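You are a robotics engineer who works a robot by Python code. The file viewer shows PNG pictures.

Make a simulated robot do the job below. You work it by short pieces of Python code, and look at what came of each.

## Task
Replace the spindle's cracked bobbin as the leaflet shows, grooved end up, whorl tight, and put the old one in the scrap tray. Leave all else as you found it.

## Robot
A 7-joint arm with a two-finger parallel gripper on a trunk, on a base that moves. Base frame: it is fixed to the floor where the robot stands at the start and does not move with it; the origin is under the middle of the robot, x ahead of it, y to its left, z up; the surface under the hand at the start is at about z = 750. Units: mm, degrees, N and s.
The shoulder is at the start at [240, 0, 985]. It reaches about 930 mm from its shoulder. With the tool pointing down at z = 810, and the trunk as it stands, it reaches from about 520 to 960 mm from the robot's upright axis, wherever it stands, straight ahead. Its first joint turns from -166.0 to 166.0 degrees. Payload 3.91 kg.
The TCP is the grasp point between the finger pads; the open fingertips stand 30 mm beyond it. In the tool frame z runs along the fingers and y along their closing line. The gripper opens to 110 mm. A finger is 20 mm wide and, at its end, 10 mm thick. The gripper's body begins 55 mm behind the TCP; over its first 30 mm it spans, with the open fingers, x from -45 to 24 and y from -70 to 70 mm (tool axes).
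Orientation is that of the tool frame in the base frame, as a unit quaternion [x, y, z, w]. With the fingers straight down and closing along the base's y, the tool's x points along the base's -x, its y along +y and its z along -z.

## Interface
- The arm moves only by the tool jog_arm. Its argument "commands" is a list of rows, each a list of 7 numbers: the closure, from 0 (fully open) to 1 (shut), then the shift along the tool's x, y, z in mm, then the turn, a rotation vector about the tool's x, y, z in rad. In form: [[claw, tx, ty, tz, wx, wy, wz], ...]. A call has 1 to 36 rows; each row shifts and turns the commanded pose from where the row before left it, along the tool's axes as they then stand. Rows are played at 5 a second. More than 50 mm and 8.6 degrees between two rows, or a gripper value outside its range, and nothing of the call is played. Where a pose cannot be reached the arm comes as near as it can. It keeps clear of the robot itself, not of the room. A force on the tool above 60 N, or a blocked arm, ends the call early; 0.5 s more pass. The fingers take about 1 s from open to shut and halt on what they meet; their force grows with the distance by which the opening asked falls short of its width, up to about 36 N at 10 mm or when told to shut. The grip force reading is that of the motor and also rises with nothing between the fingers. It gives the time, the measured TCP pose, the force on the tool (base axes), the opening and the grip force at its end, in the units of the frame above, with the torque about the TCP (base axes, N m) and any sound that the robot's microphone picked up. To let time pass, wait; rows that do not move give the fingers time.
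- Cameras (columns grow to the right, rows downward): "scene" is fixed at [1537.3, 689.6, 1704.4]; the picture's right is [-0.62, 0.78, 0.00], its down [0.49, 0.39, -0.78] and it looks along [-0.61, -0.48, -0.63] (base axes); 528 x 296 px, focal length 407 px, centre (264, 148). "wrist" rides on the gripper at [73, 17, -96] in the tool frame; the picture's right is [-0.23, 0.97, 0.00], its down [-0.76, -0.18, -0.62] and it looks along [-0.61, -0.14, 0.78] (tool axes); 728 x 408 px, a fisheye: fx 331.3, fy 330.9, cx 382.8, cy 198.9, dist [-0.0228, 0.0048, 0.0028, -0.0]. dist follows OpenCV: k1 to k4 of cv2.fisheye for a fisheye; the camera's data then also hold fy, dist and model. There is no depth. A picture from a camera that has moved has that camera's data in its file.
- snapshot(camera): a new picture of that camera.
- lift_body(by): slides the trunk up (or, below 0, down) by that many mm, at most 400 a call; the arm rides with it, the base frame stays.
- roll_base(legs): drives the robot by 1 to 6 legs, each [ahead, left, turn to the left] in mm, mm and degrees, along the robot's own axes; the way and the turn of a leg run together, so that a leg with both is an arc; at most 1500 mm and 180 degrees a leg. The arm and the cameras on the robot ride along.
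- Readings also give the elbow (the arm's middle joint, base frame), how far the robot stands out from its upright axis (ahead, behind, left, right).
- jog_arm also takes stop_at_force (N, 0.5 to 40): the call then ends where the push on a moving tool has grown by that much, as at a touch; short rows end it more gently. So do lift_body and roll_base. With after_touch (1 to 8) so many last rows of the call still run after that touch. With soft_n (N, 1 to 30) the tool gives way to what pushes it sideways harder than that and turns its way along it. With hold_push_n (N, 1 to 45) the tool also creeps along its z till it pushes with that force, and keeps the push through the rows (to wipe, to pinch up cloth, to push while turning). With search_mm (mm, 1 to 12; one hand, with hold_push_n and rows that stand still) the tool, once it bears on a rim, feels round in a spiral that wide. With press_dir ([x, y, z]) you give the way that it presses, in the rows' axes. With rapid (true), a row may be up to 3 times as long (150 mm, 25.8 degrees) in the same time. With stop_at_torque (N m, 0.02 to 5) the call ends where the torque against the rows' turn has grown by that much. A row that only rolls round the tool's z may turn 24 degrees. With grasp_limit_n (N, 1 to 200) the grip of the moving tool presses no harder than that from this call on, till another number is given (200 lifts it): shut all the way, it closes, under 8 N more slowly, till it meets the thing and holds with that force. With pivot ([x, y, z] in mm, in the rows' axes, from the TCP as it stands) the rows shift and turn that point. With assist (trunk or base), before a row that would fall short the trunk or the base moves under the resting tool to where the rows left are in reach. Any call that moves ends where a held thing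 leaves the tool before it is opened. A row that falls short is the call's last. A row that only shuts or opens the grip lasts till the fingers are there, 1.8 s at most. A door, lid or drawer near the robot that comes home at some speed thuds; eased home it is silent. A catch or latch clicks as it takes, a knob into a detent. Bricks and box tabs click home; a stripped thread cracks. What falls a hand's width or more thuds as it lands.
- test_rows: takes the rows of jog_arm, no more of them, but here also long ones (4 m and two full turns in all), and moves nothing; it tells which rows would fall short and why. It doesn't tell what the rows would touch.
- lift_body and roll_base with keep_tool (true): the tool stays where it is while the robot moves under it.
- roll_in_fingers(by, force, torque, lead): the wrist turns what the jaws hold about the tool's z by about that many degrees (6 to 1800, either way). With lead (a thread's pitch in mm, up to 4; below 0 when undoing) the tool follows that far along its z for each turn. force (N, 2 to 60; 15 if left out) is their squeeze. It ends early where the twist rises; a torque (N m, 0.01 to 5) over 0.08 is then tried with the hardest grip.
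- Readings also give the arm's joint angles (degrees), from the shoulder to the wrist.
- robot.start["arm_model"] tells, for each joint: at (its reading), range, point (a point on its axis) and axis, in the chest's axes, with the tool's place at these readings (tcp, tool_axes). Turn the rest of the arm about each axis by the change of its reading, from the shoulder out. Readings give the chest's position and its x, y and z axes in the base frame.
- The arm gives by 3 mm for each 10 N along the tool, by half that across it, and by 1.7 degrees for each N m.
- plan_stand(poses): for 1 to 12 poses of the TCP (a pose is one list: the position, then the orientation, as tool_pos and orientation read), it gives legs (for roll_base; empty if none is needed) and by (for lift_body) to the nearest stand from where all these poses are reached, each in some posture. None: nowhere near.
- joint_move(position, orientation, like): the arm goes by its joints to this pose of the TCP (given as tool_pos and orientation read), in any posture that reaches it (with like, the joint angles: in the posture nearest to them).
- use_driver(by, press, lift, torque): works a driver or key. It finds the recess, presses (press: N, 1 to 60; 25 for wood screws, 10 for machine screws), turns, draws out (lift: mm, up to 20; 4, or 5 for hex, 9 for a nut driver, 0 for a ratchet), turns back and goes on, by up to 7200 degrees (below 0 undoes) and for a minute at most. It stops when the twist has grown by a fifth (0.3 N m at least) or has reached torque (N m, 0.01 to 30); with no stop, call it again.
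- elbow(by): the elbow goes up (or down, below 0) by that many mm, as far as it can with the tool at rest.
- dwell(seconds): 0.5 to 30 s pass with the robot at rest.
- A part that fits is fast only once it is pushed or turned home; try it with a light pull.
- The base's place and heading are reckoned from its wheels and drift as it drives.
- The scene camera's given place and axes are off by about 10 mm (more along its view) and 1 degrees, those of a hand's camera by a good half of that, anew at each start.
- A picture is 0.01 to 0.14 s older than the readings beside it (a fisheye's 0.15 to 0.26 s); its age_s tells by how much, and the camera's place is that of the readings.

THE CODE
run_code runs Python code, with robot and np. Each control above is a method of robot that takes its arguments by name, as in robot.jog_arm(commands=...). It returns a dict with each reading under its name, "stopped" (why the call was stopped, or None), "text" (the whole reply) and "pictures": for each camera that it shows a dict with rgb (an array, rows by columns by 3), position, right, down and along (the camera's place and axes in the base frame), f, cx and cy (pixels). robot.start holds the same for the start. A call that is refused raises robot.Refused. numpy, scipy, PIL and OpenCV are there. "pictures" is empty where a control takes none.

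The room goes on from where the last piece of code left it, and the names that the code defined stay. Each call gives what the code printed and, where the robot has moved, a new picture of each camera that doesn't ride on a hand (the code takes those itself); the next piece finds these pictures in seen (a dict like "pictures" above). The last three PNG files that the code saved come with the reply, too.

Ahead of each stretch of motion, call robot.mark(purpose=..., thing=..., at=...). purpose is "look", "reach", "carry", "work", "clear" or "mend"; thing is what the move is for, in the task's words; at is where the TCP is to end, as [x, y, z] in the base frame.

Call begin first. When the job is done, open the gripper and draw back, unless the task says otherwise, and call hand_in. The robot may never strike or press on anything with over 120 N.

Request:
begin()

```text
The code runs in /workdir/runs/start0.
clock: 0.0
tool_pos: [530.4, 15.5, 1086.6]
orientation: [0.0, 1.0, 0.0, 0.0]
contact_force: [0.0, -0.3, -0.2]
torque: [-0.03, 0.02, -0.02]
finger_gap: 110.1
finger_force: 0.1
joint angles: [-68.0, 108.3, 46.2, 119.6, 49.0, 114.6, 111.7]
elbow: [389.3, 303.1, 1118.1]
trunk travel left (down, up): [-500.0, 182.0]
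robot x, y, heading: [-3.7, -1.8, 0.2]
stands out: [578.0, 340.0, 367.0, 340.0]
chest position: [139.8, -0.7, 985.5]
chest axes: [[1.0, 0.0, 0.0], [0.0, 1.0, 0.0], [0.0, 0.0, 1.0]]
at 0 s; pictures: scene
```

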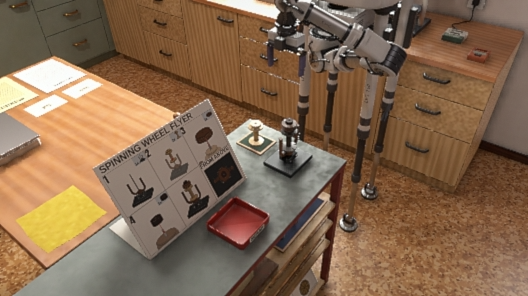

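```python
from PIL import Image
import cv2, json
print({k:(v if k!='pictures' else list(v.keys())) for k,v in robot.start.items() if k not in ('text',)})
s=robot.snapshot(camera='scene'); w=robot.snapshot(camera='wrist')
print(w.keys())
ps=s['pictures']['scene']; pw=w['pictures']['wrist']
print({k:v for k,v in ps.items() if k!='rgb'})
print({k:v for k,v in pw.items() if k!='rgb'})
Image.fromarray(ps['rgb']).resize((1584,888),Image.LANCZOS).save('s.png')
Image.fromarray(pw['rgb']).resize((1456,816),Image.LANCZOS).save('w.png')
```

```text
{'stopped': None, 'clock': 0.0, 'tool_pos': [530.4, 15.5, 1086.6], 'orientation': [0.0, 1.0, 0.0, 0.0], 'contact_force': [0.0, -0.3, -0.2], 'torque': [-0.03, 0.02, -0.02], 'finger_gap': 110.1, 'finger_force': 0.1, 'joint angles': [-68.0, 108.3, 46.2, 119.6, 49.0, 114.6, 111.7], 'elbow': [389.3, 303.1, 1118.1], 'trunk travel left (down, up)': [-500.0, 182.0], 'robot x, y, heading': [-3.7, -1.8, 0.2], 'stands out': [578.0, 340.0, 367.0, 340.0], 'chest position': [139.8, -0.7, 985.5], 'chest axes': [[1.0, 0.0, 0.0], [0.0, 1.0, 0.0], [0.0, 0.0, 1.0]], 'pictures': ['scene', 'wrist'], 'arm_model': {'at': [-68.05, 108.28, 46.22, 119.56, 48.96, 114.57, 111.71], 'range': [[-164.0, 164.0], [-66.0, 124.0], [-147.0, 147.0], [2.0, 147.0], [-164.0, 164.0], [-115.0, 115.0], [-172.0, 172.0]], 'point': [[100.0, 0.0, 100.0], [100.0, 0.0, 0.0], [138.3, 95.1, 33.9], [248.6, 300.4, 136.1], [308.5, 222.0, 205.2], [390.9, 15.3, 307.2], [391.0, 15.2, 237.2]], 'axis': [[0.0, 0.0, -1.0], [0.9275, -0.3739, 0.0], [0.355, 0.8807, 0.3137], [0.7264, -0.0486, -0.6855], [0.3368, -0.8443, 0.4167], [0.9288, 0.3705, 0.0001], [0.0004, -0.0009, -1.0]], 'slides': [False, False, False, False, False, False, False], 'tcp': [391.0, 15.1, 102.2], 'tool_axes': [[-1.0, -0.0006, -0.0004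], [-0.0006, 1.0, -0.0009], [0.0004, -0.0009, -1.0]]}}
dict_keys(['stopped', 'text', 'taken', 'pictures'])
{'position': array([1537.3,  689.6, 1704.4]), 'right': array([-0.6196,  0.7849,  0.    ]), 'down': array([ 0.4944,  0.3903, -0.7766]), 'along': array([-0.6096, -0.4812, -0.6299]), 'f': 406.6, 'cx': 264.0, 'cy': 148.0, 'age_s': 0.071}
{'position': array([ 457.6,   32.5, 1183.9]), 'right': array([0.2253, 0.9743, 0.0011]), 'down': array([ 0.7611, -0.1767,  0.6241]), 'along': array([ 0.6082, -0.1399, -0.7814]), 'f': 331.3, 'cx': 382.8, 'cy': 198.9, 'fy': 330.9, 'dist': array([-0.0228,  0.0048,  0.0028, -0.    ]), 'model': 'fisheye', 'age_s': 0.23}
at 0 s; pictures: s.png, w.png
```

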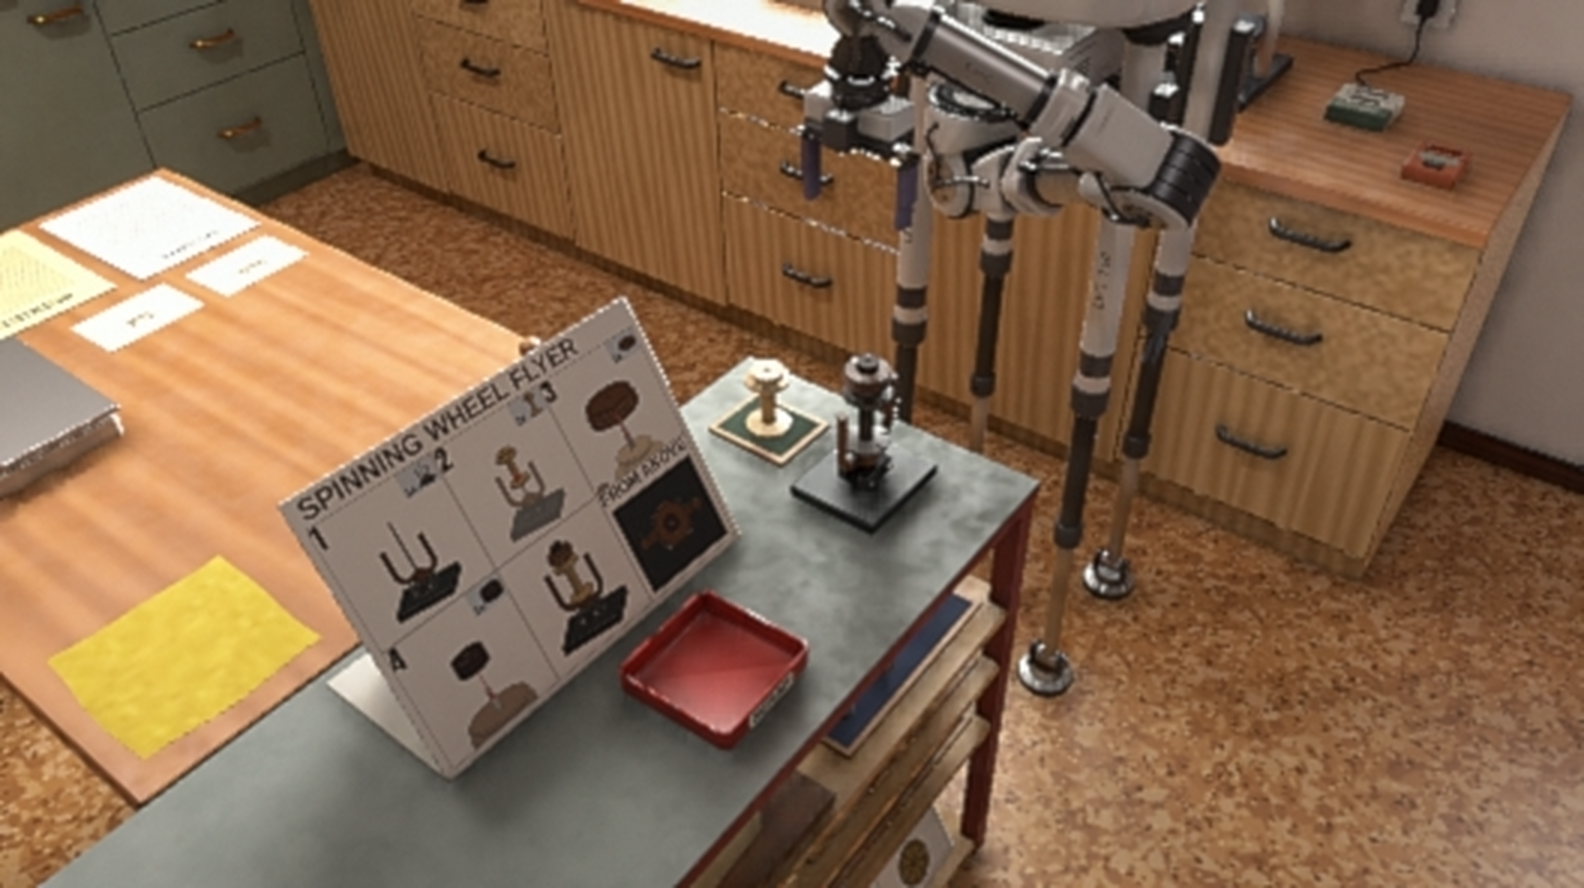

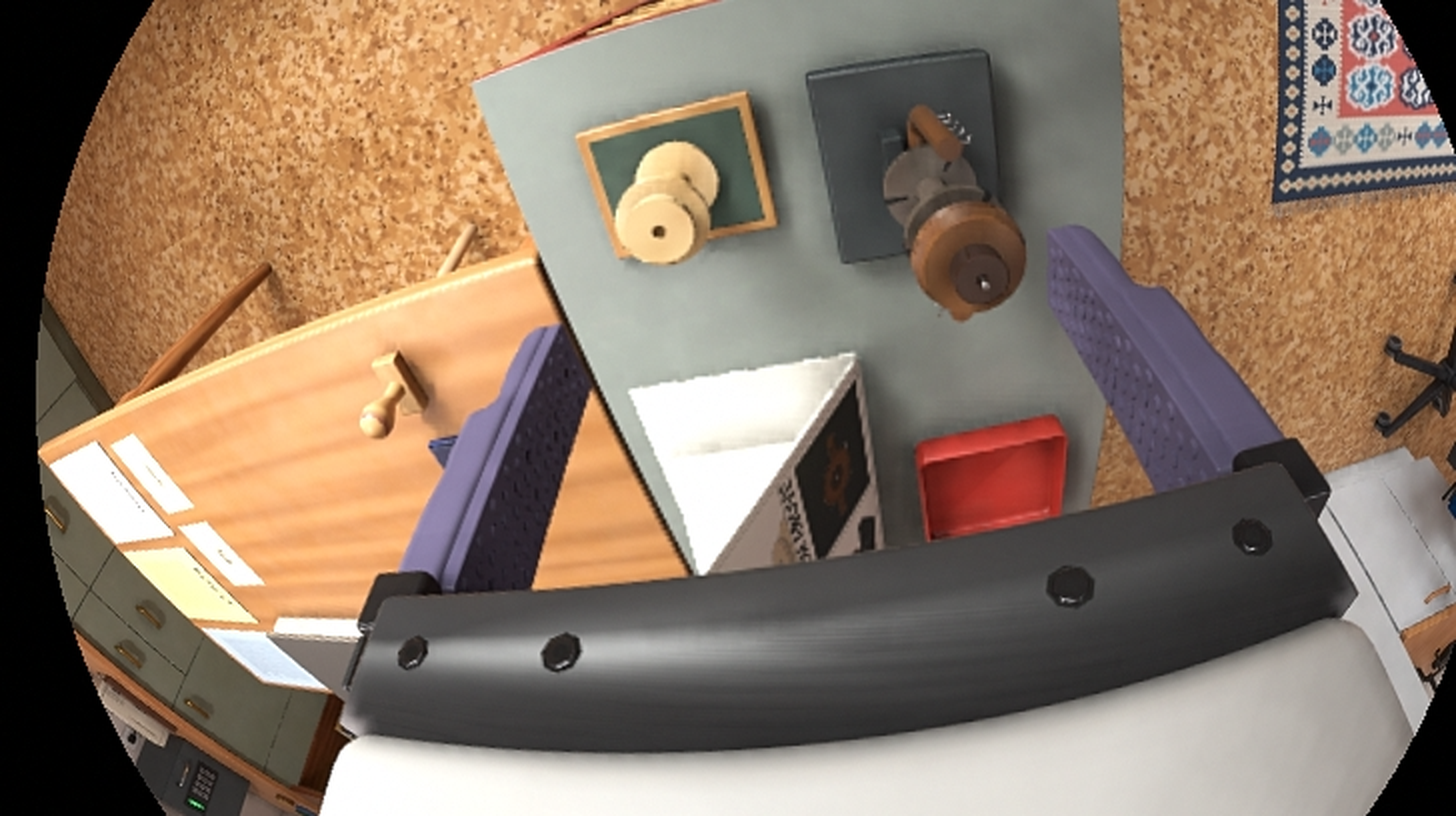

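```python
def avg(cam,n=6):
    ims=[];p=None
    for i in range(n):
        p=robot.snapshot(camera=cam)['pictures'][cam]; ims.append(p['rgb'].astype(float))
    p=dict(p); p['rgb']=np.mean(ims,0).clip(0,255).astype(np.uint8); return p
def crop(p,x0,y0,x1,y1,k,name,gamma=1.0):
    im=p['rgb'] if isinstance(p,dict) else p
    c=im[y0:y1,x0:x1]
    if gamma!=1: c=(255*(c/255.)**gamma).astype(np.uint8)
    c=cv2.resize(c,None,fx=k,fy=k,interpolation=cv2.INTER_CUBIC)
    Image.fromarray(c).save(name); return c
S0=avg('scene'); W0=avg('wrist')
src=np.float32([[281,508],[623,297],[740,537],[451,776]])/3-1/3
dst=np.float32([[0,0],[1400,0],[1400,1000],[0,1000]])
H=cv2.getPerspectiveTransform(src,dst)
Image.fromarray(cv2.warpPerspective(S0['rgb'],H,(1400,1000),flags=cv2.INTER_CUBIC)).save('a.png')
crop(S0,228,108,320,184,12,'b.png',0.7)
crop(W0,280,10,530,175,6,'c.png',0.8);
```

```text
at 0 s; pictures: a.png, b.png, c.png
```

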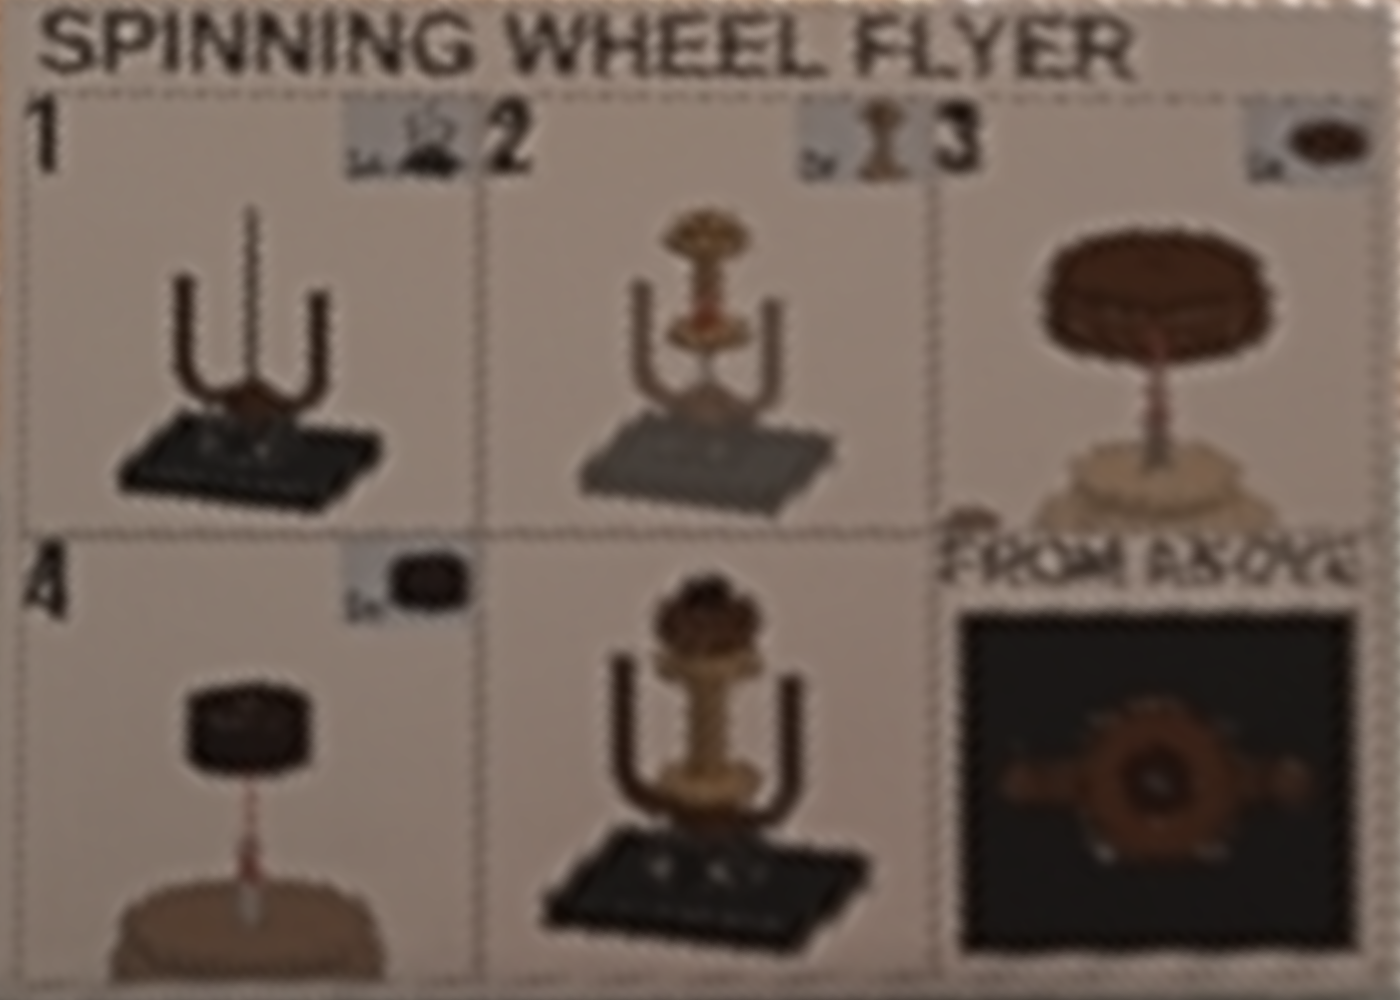

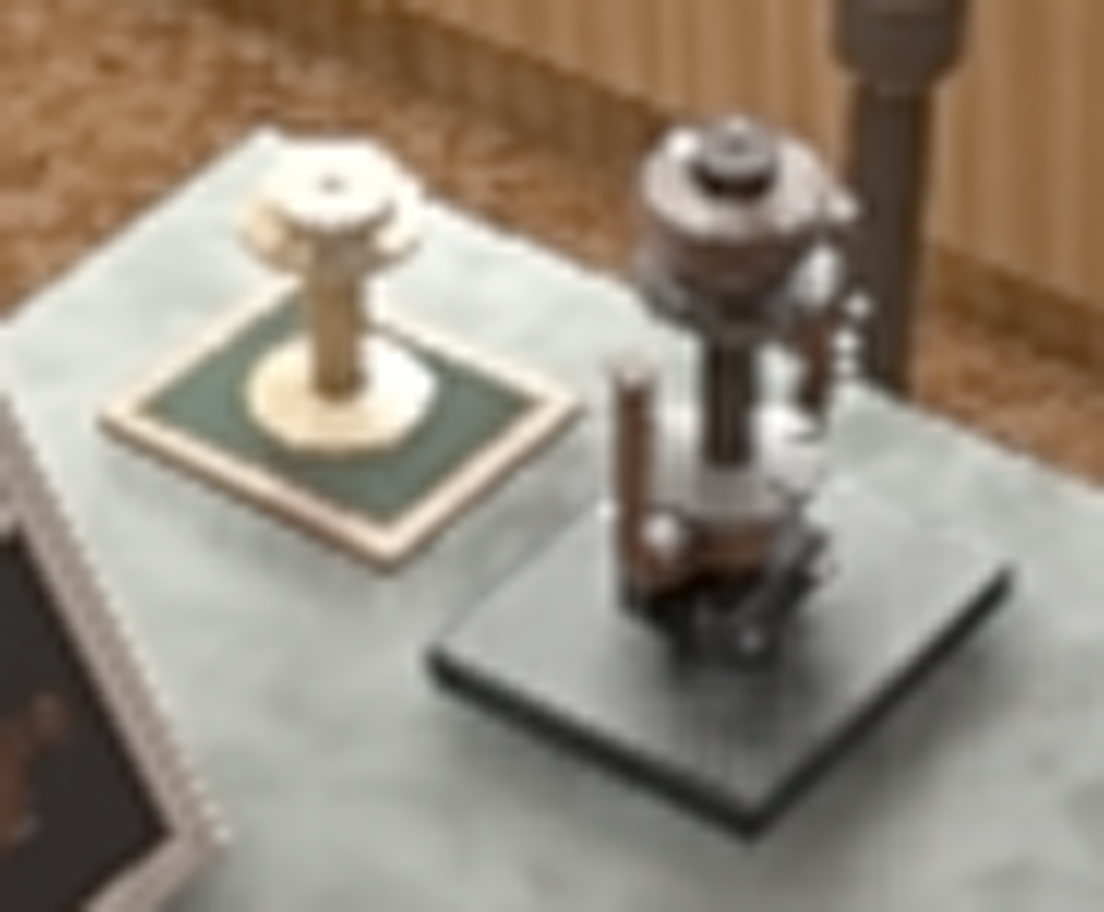

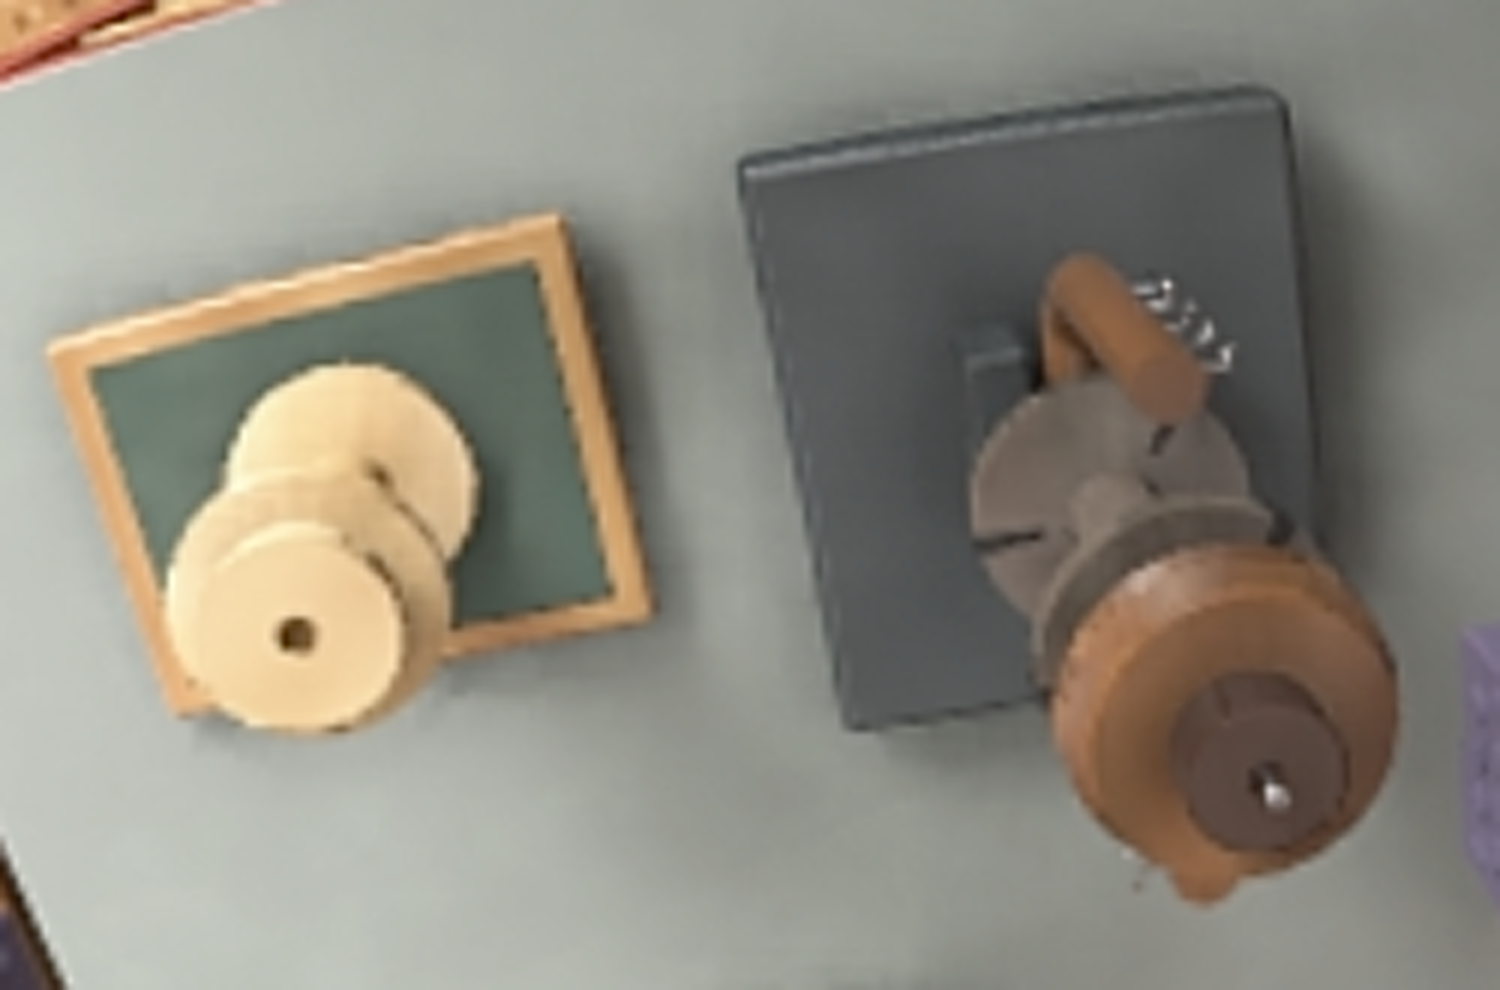

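```python
from scipy.spatial.transform import Rotation as Rot
from scipy.optimize import least_squares
np.set_printoptions(precision=2,suppress=True,linewidth=150)
def ray(p,u,v):
    if p.get('model')=='fisheye':
        x=(u-p['cx'])/p['f']; y=(v-p['cy'])/p['fy']; td=np.hypot(x,y); k=p['dist']; t=td
        for i in range(20):
            t=td/(1+k[0]*t**2+k[1]*t**4+k[2]*t**6+k[3]*t**8)
        d=np.array([np.sin(t)*x/max(td,1e-9),np.sin(t)*y/max(td,1e-9),np.cos(t)])
    else:
        d=np.array([(u-p['cx'])/p['f'],(v-p['cy'])/p['f'],1.]); d/=np.linalg.norm(d)
    return np.array(p['position']), d[0]*np.array(p['right'])+d[1]*np.array(p['down'])+d[2]*np.array(p['along'])
def proj(p,X):
    X=np.atleast_2d(np.array(X,float))-p['position']
    x=X@p['right']; y=X@p['down']; z=X@p['along']
    if p.get('model')=='fisheye':
        r=np.hypot(x,y); t=np.arctan2(r,z); k=p['dist']
        td=t*(1+k[0]*t**2+k[1]*t**4+k[2]*t**6+k[3]*t**8)
        return np.c_[p['cx']+p['f']*td*x/np.maximum(r,1e-9),p['cy']+p['fy']*td*y/np.maximum(r,1e-9)]
    return np.c_[p['cx']+p['f']*x/z,p['cy']+p['f']*y/z]
def onz(p,u,v,z):
    o,d=ray(p,u,v); return o+d*(z-o[2])/d[2]
def tri(*obs):
    A=np.zeros((3,3));b=np.zeros(3);R=[]
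    for p,u,v in obs:
        o,d=ray(p,u,v); M=np.eye(3)-np.outer(d,d); A+=M;b+=M@o;R.append((o,M))
    X=np.linalg.solve(A,b); return X,[round(float(np.linalg.norm(M@(X-o))),1) for o,M in R]
def cp(x0,y0,k,u,v): return (x0+(u+.5)/k-.5,y0+(v+.5)/k-.5)
sb=lambda u,v:(S0,)+cp(228,108,12,u,v)
wc=lambda u,v:(W0,)+cp(280,10,6,u,v)
print('tip',tri(sb(737,128),wc(1277,795)))
print('newbob hole',tri(sb(332,183),wc(296,634)))
print('mat c',tri(sb(580,405),wc(560,215)),tri(sb(388,562),wc(655,615)),tri(sb(103,415),wc(178,715)))
print('plate',tri(sb(1012,568),wc(1283,100)),tri(sb(428,652),wc(848,728)))
print('arm top',tri(sb(632,372),wc(1205,880)),tri(sb(840,205),wc(1172,385)))
print('table corner',tri(sb(265,132),(W0,236,41)))
im=cv2.warpPerspective(S0['rgb'],H,(1400,1000),flags=cv2.INTER_LANCZOS4).astype(float)
im=(255*((im-10)/150).clip(0,1)**0.6).astype(np.uint8)
Image.fromarray(im).save('a.png')
crop(W0,440,70,530,170,10,'c.png',0.8);
```

```text
tip (array([616.69,  84.74, 937.66]), [13.8, 13.8])
newbob hole (array([601.45, -75.06, 835.36]), [13.2, 13.2])
mat c (array([551.19, -13.05, 751.9 ]), [14.9, 14.9]) (array([650.64, -13.25, 751.32]), [13.4, 13.4]) (array([ 648.97, -133.65,  746.35]), [11.4, 11.4])
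plate (array([548.46, 144.4 , 770.43]), [13.5, 13.5]) (array([684.5 ,  27.49, 761.34]), [12.0, 12.0])
arm top (array([665.52,  85.34, 882.52]), [12.7, 12.7]) (array([568.29,  87.1 , 887.05]), [12.3, 12.3])
table corner (array([ 486.31, -200.03,  735.76]), [14.1, 14.1])
at 0 s; pictures: a.png, c.png
```

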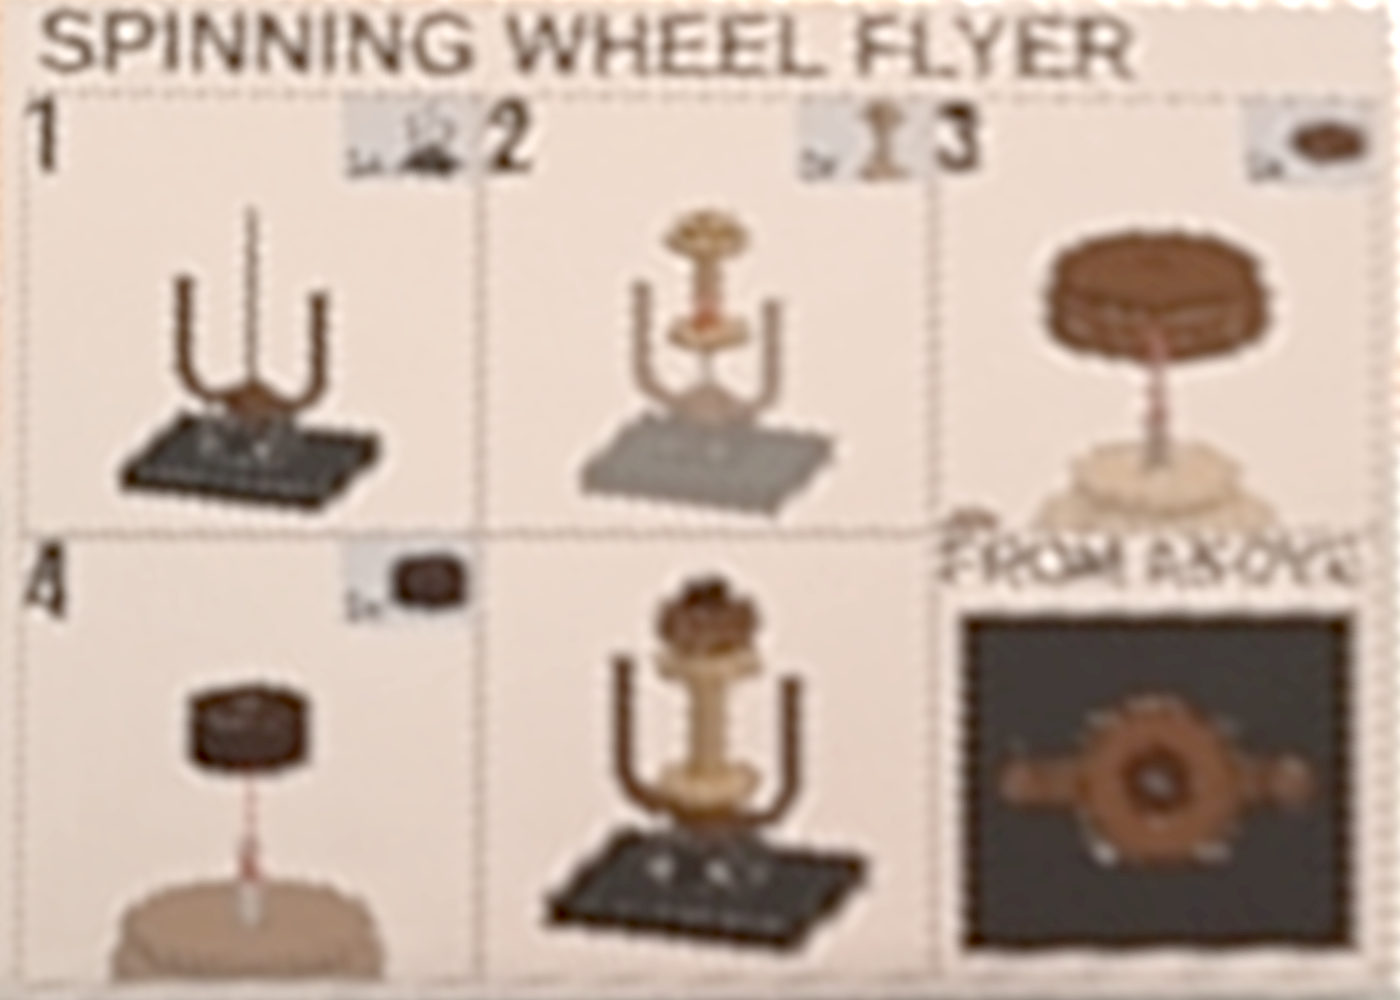

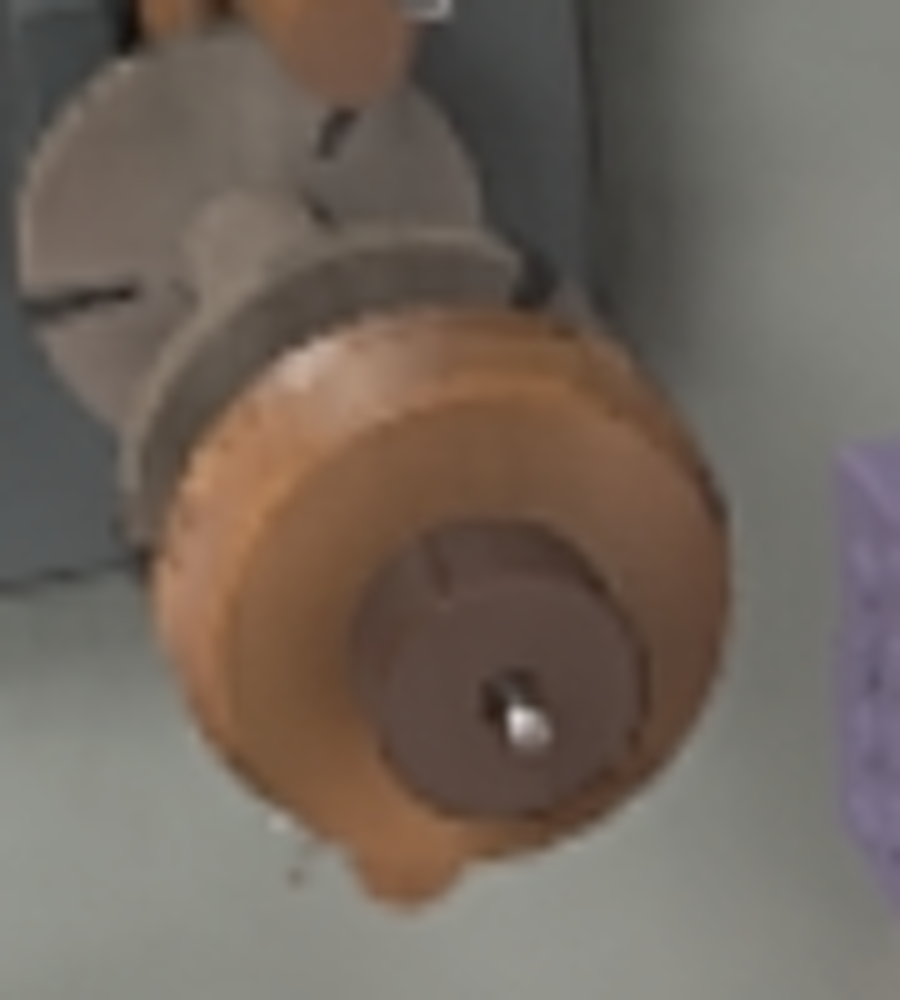

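```python
def topview(p,z,x0,x1,y0,y1,k=2,grid=50):
    # picture: up = +x, left = +y
    xs=np.arange(x1,x0,-1/k); ys=np.arange(y1,y0,-1/k)
    X,Y=np.meshgrid(xs,ys,indexing='ij')
    uv=proj(p,np.c_[X.ravel(),Y.ravel(),np.full(X.size,z)]).astype(np.float32)
    im=cv2.remap(p['rgb'],uv[:,0].reshape(X.shape),uv[:,1].reshape(X.shape),cv2.INTER_CUBIC)
    if grid:
        for x in range(int(np.ceil(x0/grid)*grid),int(x1),grid):
            r=int((x1-x)*k); cv2.line(im,(0,r),(im.shape[1],r),(0,255,255),1); cv2.putText(im,str(x),(2,r-2),0,0.5,(255,255,0),1)
        for y in range(int(np.ceil(y0/grid)*grid),int(y1),grid):
            c=int((y1-y)*k); cv2.line(im,(c,0),(c,im.shape[0]),(0,255,255),1); cv2.putText(im,str(y),(c+2,14),0,0.5,(255,255,0),1)
    return im
Image.fromarray(topview(W0,750,450,1050,-250,330,1.6)).save('a.png')
Image.fromarray(topview(S0,750,450,1250,-250,330,1.3)).save('b.png')
for z in (920,930,940): print(onz(*wc(1277,795),z))
for z in (830,840): print(onz(*wc(296,634),z))
```

```text
[619.72 100.81 920.  ]
[613.58  98.22 930.  ]
[607.44  95.63 940.  ]
[596.77 -63.97 830.  ]
[592.84 -61.25 840.  ]
at 0 s; pictures: a.png, b.png
```

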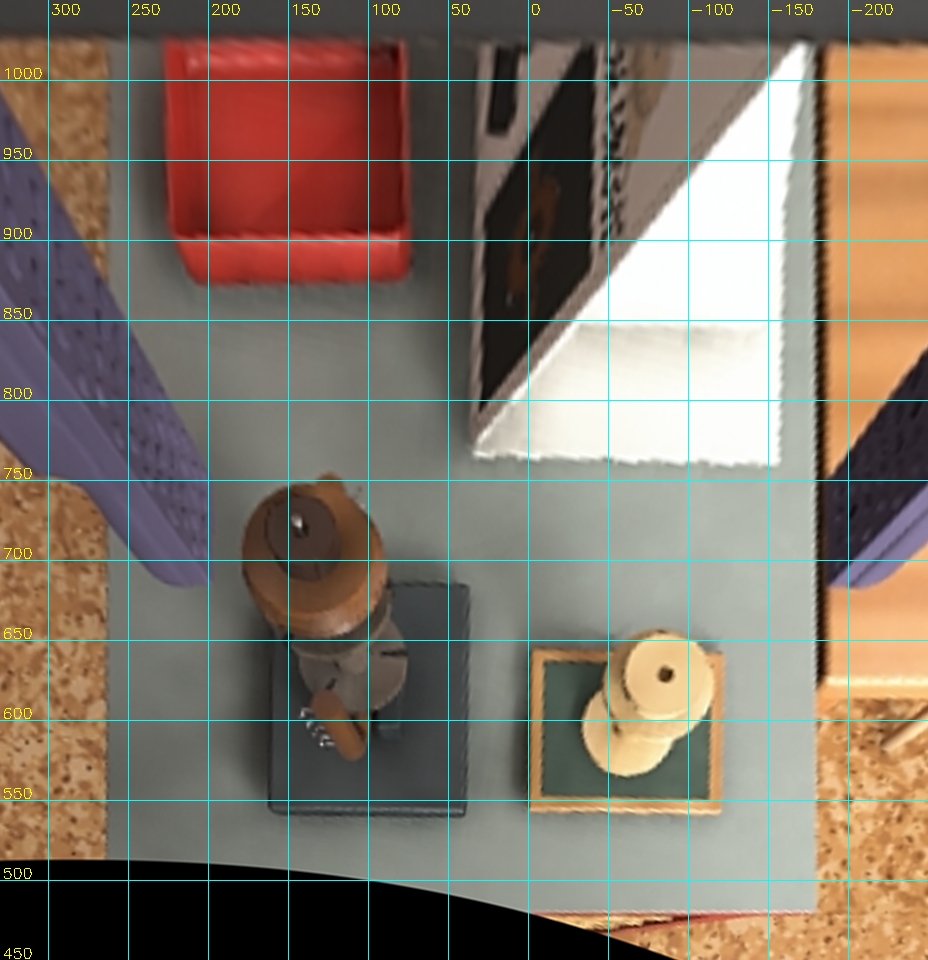

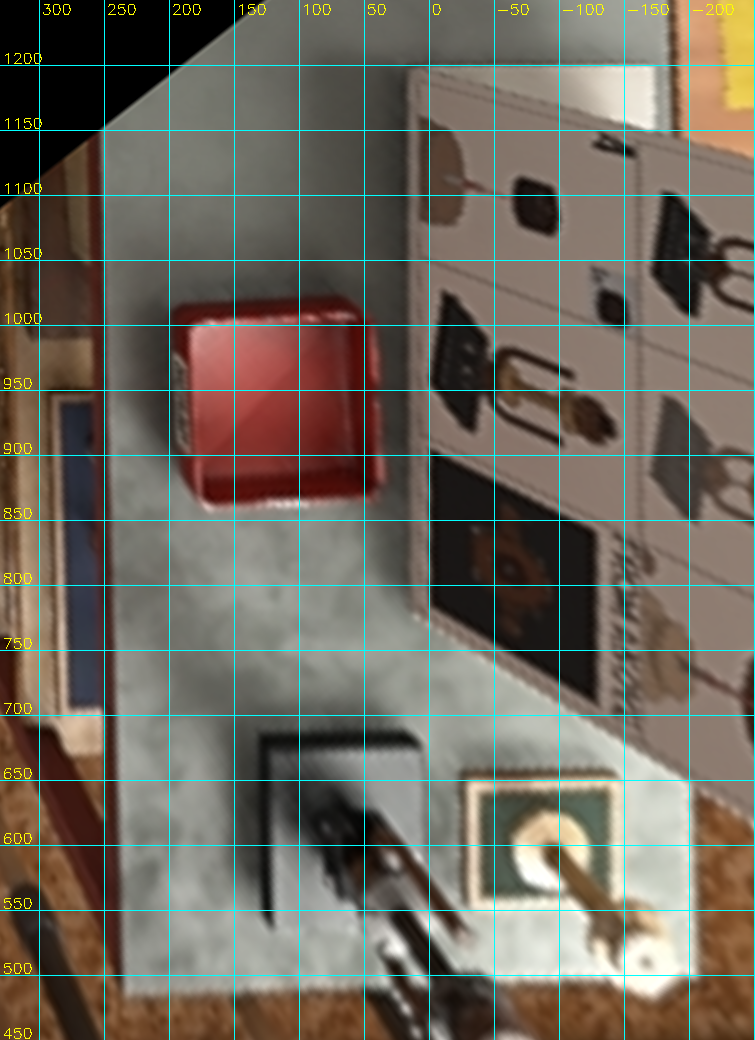

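```python
R0=Rot.from_quat([0,1,0,0])
def yawR(deg): return Rot.from_euler('z',deg,degrees=True)*R0
ST={'r':robot.start,'claw':0.0}
LOG=[]
def pose():
    r=ST['r']; return np.array(r['tool_pos'],float),Rot.from_quat(r['orientation'])
def show(r):
    p=np.array(r['tool_pos']); Rr=Rot.from_quat(r['orientation']); e=(Rr*R0.inv()).as_euler('ZYX',degrees=True)
    print('t',r.get('clock'),'pos',p,'ypr',e,'F',r['contact_force'],'T',r['torque'],'gap',r['finger_gap'],'gf',r['finger_force'],'stop',r['stopped'])
    ex={k:v for k,v in r.items() if k not in ('stopped','clock','tool_pos','orientation','contact_force','torque','finger_gap','finger_force','pictures','text','elbow','stands out','chest axes','chest position','trunk travel left (down, up)','robot x, y, heading')}
    print('   ',ex)
def upd(r,pr=True):
    ST['r']=r; LOG.append({k:v for k,v in r.items() if k!='pictures'})
    if pr: show(r)
    return r
def gap2claw(g): return float(np.clip(1-g/110,0,1))
def rows_from(poses,claws,start=None):
    p,Rr=start if start else pose(); rows=[]
    for (q,Q),c in zip(poses,claws):
        d=Rr.inv().apply(q-p); w=(Rr.inv()*Q).as_rotvec()
        rows.append([float(c)]+[float(x) for x in d]+[float(x) for x in w]); p,Rr=q,Q
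    return rows
def path(wps,Rend=None,claw=None,vmax=30,wmax=7,round_=25,nmin=2,start=None,clawspan=(0,1),rotspan=(0,1)):
    # smooth path through waypoints with rounded corners and eased speed
    p0,Ra=start if start else pose(); Rend=Ra if Rend is None else Rend
    P=[p0]+[np.array(w,float) for w in wps]; pts=[P[0]]
    for i in range(1,len(P)-1):
        a,b,c=P[i-1],P[i],P[i+1]; r=min(round_,np.linalg.norm(b-a)/2,np.linalg.norm(c-b)/2)
        s=b+(a-b)/np.linalg.norm(a-b)*r; e=b+(c-b)/np.linalg.norm(c-b)*r
        for t in np.linspace(0,1,12): pts.append((1-t)**2*s+2*t*(1-t)*b+t*t*e)
    pts.append(P[-1]); pts=np.array(pts); L=np.r_[0,np.cumsum(np.linalg.norm(np.diff(pts,axis=0),axis=1))]
    rv=(Ra.inv()*Rend).as_rotvec(); ang=np.degrees(np.linalg.norm(rv))/(rotspan[1]-rotspan[0])
    n=int(max(nmin,np.ceil(1.34*L[-1]/vmax),np.ceil(1.34*ang/wmax)))
    tt=np.linspace(0,1,401); v=np.minimum(1,np.minimum(tt,1-tt)/0.25); s=np.cumsum(v); s=(s-s[0])/(s[-1]-s[0])
    u=np.interp(np.arange(1,n+1)/n,tt,s)
    c0=ST['claw']; c1=c0 if claw is None else claw
    poses=[(np.array([np.interp(x*L[-1],L,pts[:,j]) for j in range(3)]),Ra*Rot.from_rotvec(rv*np.clip((x-rotspan[0])/(rotspan[1]-rotspan[0]),0,1))) for x in u]
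    claws=[c0+(c1-c0)*np.clip((x-clawspan[0])/(clawspan[1]-clawspan[0]),0,1) for x in u]
    return rows_from(poses,claws,(p0,Ra))
def jog(rows,pr=True,**kw):
    r=robot.jog_arm(commands=rows,**kw); ST['claw']=rows[-1][0]; return upd(r,pr)
def still(n,claw=None): return [[ST['claw'] if claw is None else claw,0,0,0,0,0,0]]*n
def wrist(n=4):
    robot.snapshot(camera='wrist')
    p=avg('wrist',n); p['tcp']=pose(); p['gap']=ST['r']['finger_gap']; return p
W0['tcp']=pose(); W0['gap']=110.1
rows=path([[606,94,1005]],R0,gap2claw(60))
print(robot.test_rows(commands=rows)['text'])
robot.mark(purpose='reach',thing='end cap on the spindle',at=[606,94,1005])
r=jog(rows); print(r['text'])
W1=wrist(); Image.fromarray(W1['rgb']).resize((1456,816),Image.LANCZOS).save('w.png')
print({k:v for k,v in W1.items() if k!='rgb'})
```

```text
every row is in reach
t 1.8 pos [ 606.1   94.1 1006.9] ypr [-0.11  0.    0.23] F [-1.4, -0.4, 0.4] T [-0.04, -0.02, 0.01] gap 60.0 gf 0.1 stop None
    {'joint angles': [-76.6, 106.4, 63.4, 116.2, 62.8, 105.2, 133.0], "joints allow a turn about the tool's z of": [40.0, -40.0]}
clock: 1.8
tool_pos: [606.1, 94.1, 1006.9]
orientation: [0.001, 1.0, 0.002, 0.0]
contact_force: [-1.4, -0.4, 0.4]
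torque: [-0.04, -0.02, 0.01]
finger_gap: 60.0
finger_force: 0.1
joint angles: [-76.6, 106.4, 63.4, 116.2, 62.8, 105.2, 133.0]
elbow: [350.6, 323.6, 1103.5]
joints allow a turn about the tool's z of: [40.0, -40.0]
trunk travel left (down, up): [-500.0, 182.0]
robot x, y, heading: [-3.7, -1.8, 0.2]
stands out: [657.0, 340.0, 396.0, 340.0]
chest position: [139.7, -0.7, 985.5]
chest axes: [[1.0, 0.0, 0.0001], [0.0, 1.0, 0.0], [-0.0001, 0.0, 1.0]]
{'position': array([ 532.4,  110.5, 1102.6]), 'right': array([0.23, 0.97, 0.  ]), 'down': array([ 0.76, -0.18,  0.62]), 'along': array([ 0.61, -0.14, -0.78]), 'f': 331.3, 'cx': 382.8, 'cy': 198.9, 'fy': 330.9, 'dist': array([-0.02,  0.  ,  0.  , -0.  ]), 'model': 'fisheye', 'age_s': 0.233, 'tcp': (array([ 606.1,   94.1, 1006.9]), Rotation.from_matrix(array([[-1.,  0.,  0.],
                            [ 0.,  1.,  0.],
                            [ 0.,  0., -1.]]))), 'gap': 60.0}
at 2 s; pictures: scene, w.png
```

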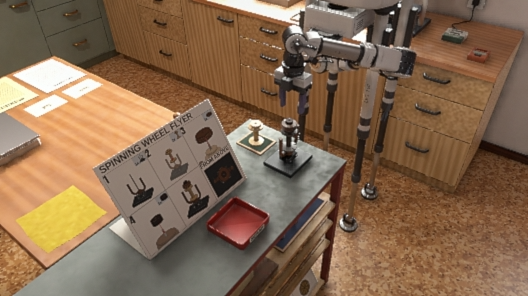

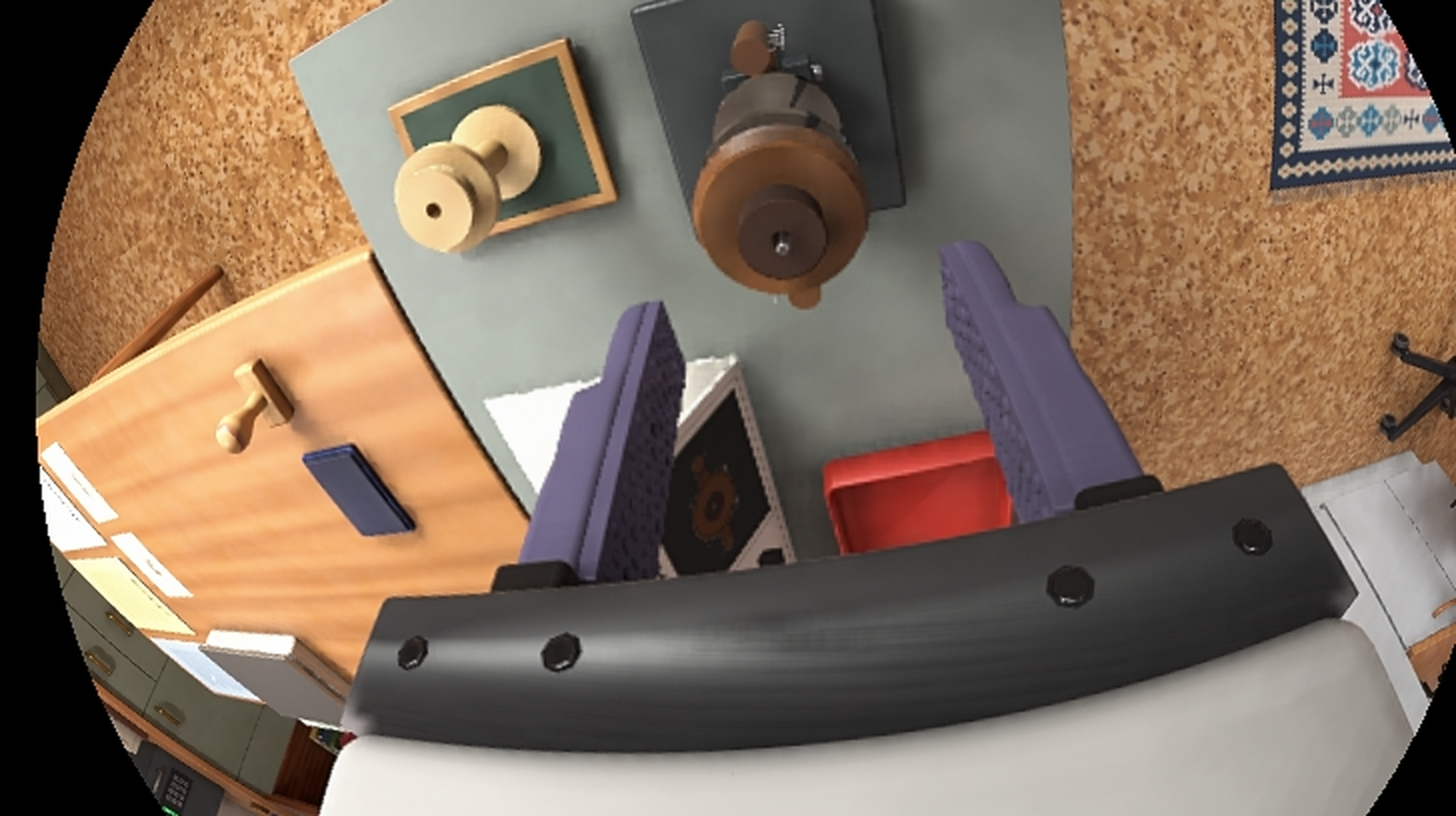

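```python
crop(W1,310,0,470,165,7,'a.png',0.7)
crop(W1,180,10,320,135,8,'b.png',1.3)
def drawfing(p,k=3):
    im=cv2.resize(p['rgb'],None,fx=k,fy=k,interpolation=cv2.INTER_CUBIC); t,Rr=p['tcp']; g=p['gap']/2
    for s in (-1,1):
        for seg in ([(-10,g,30),(10,g,30)],[(10,g,30),(10,g+10,30)],[(10,g,30),(10,g,-30)],[(-10,g,30),(-10,g,-30)],[(-10,g,0),(10,g,0)]):
            a,b=np.array(seg,float); P=a+np.linspace(0,1,10)[:,None]*(b-a); P[:,1]*=s
            uv=(proj(p,t+Rr.apply(P))+.5)*k-.5
            cv2.polylines(im,[np.int32(uv*16)],False,(0,255,0),1,cv2.LINE_AA,4)
    return im
Image.fromarray(drawfing(W1,4)[400:1250,950:2400]).save('c.png')
```

```text
at 2 s; pictures: a.png, b.png, c.png
```

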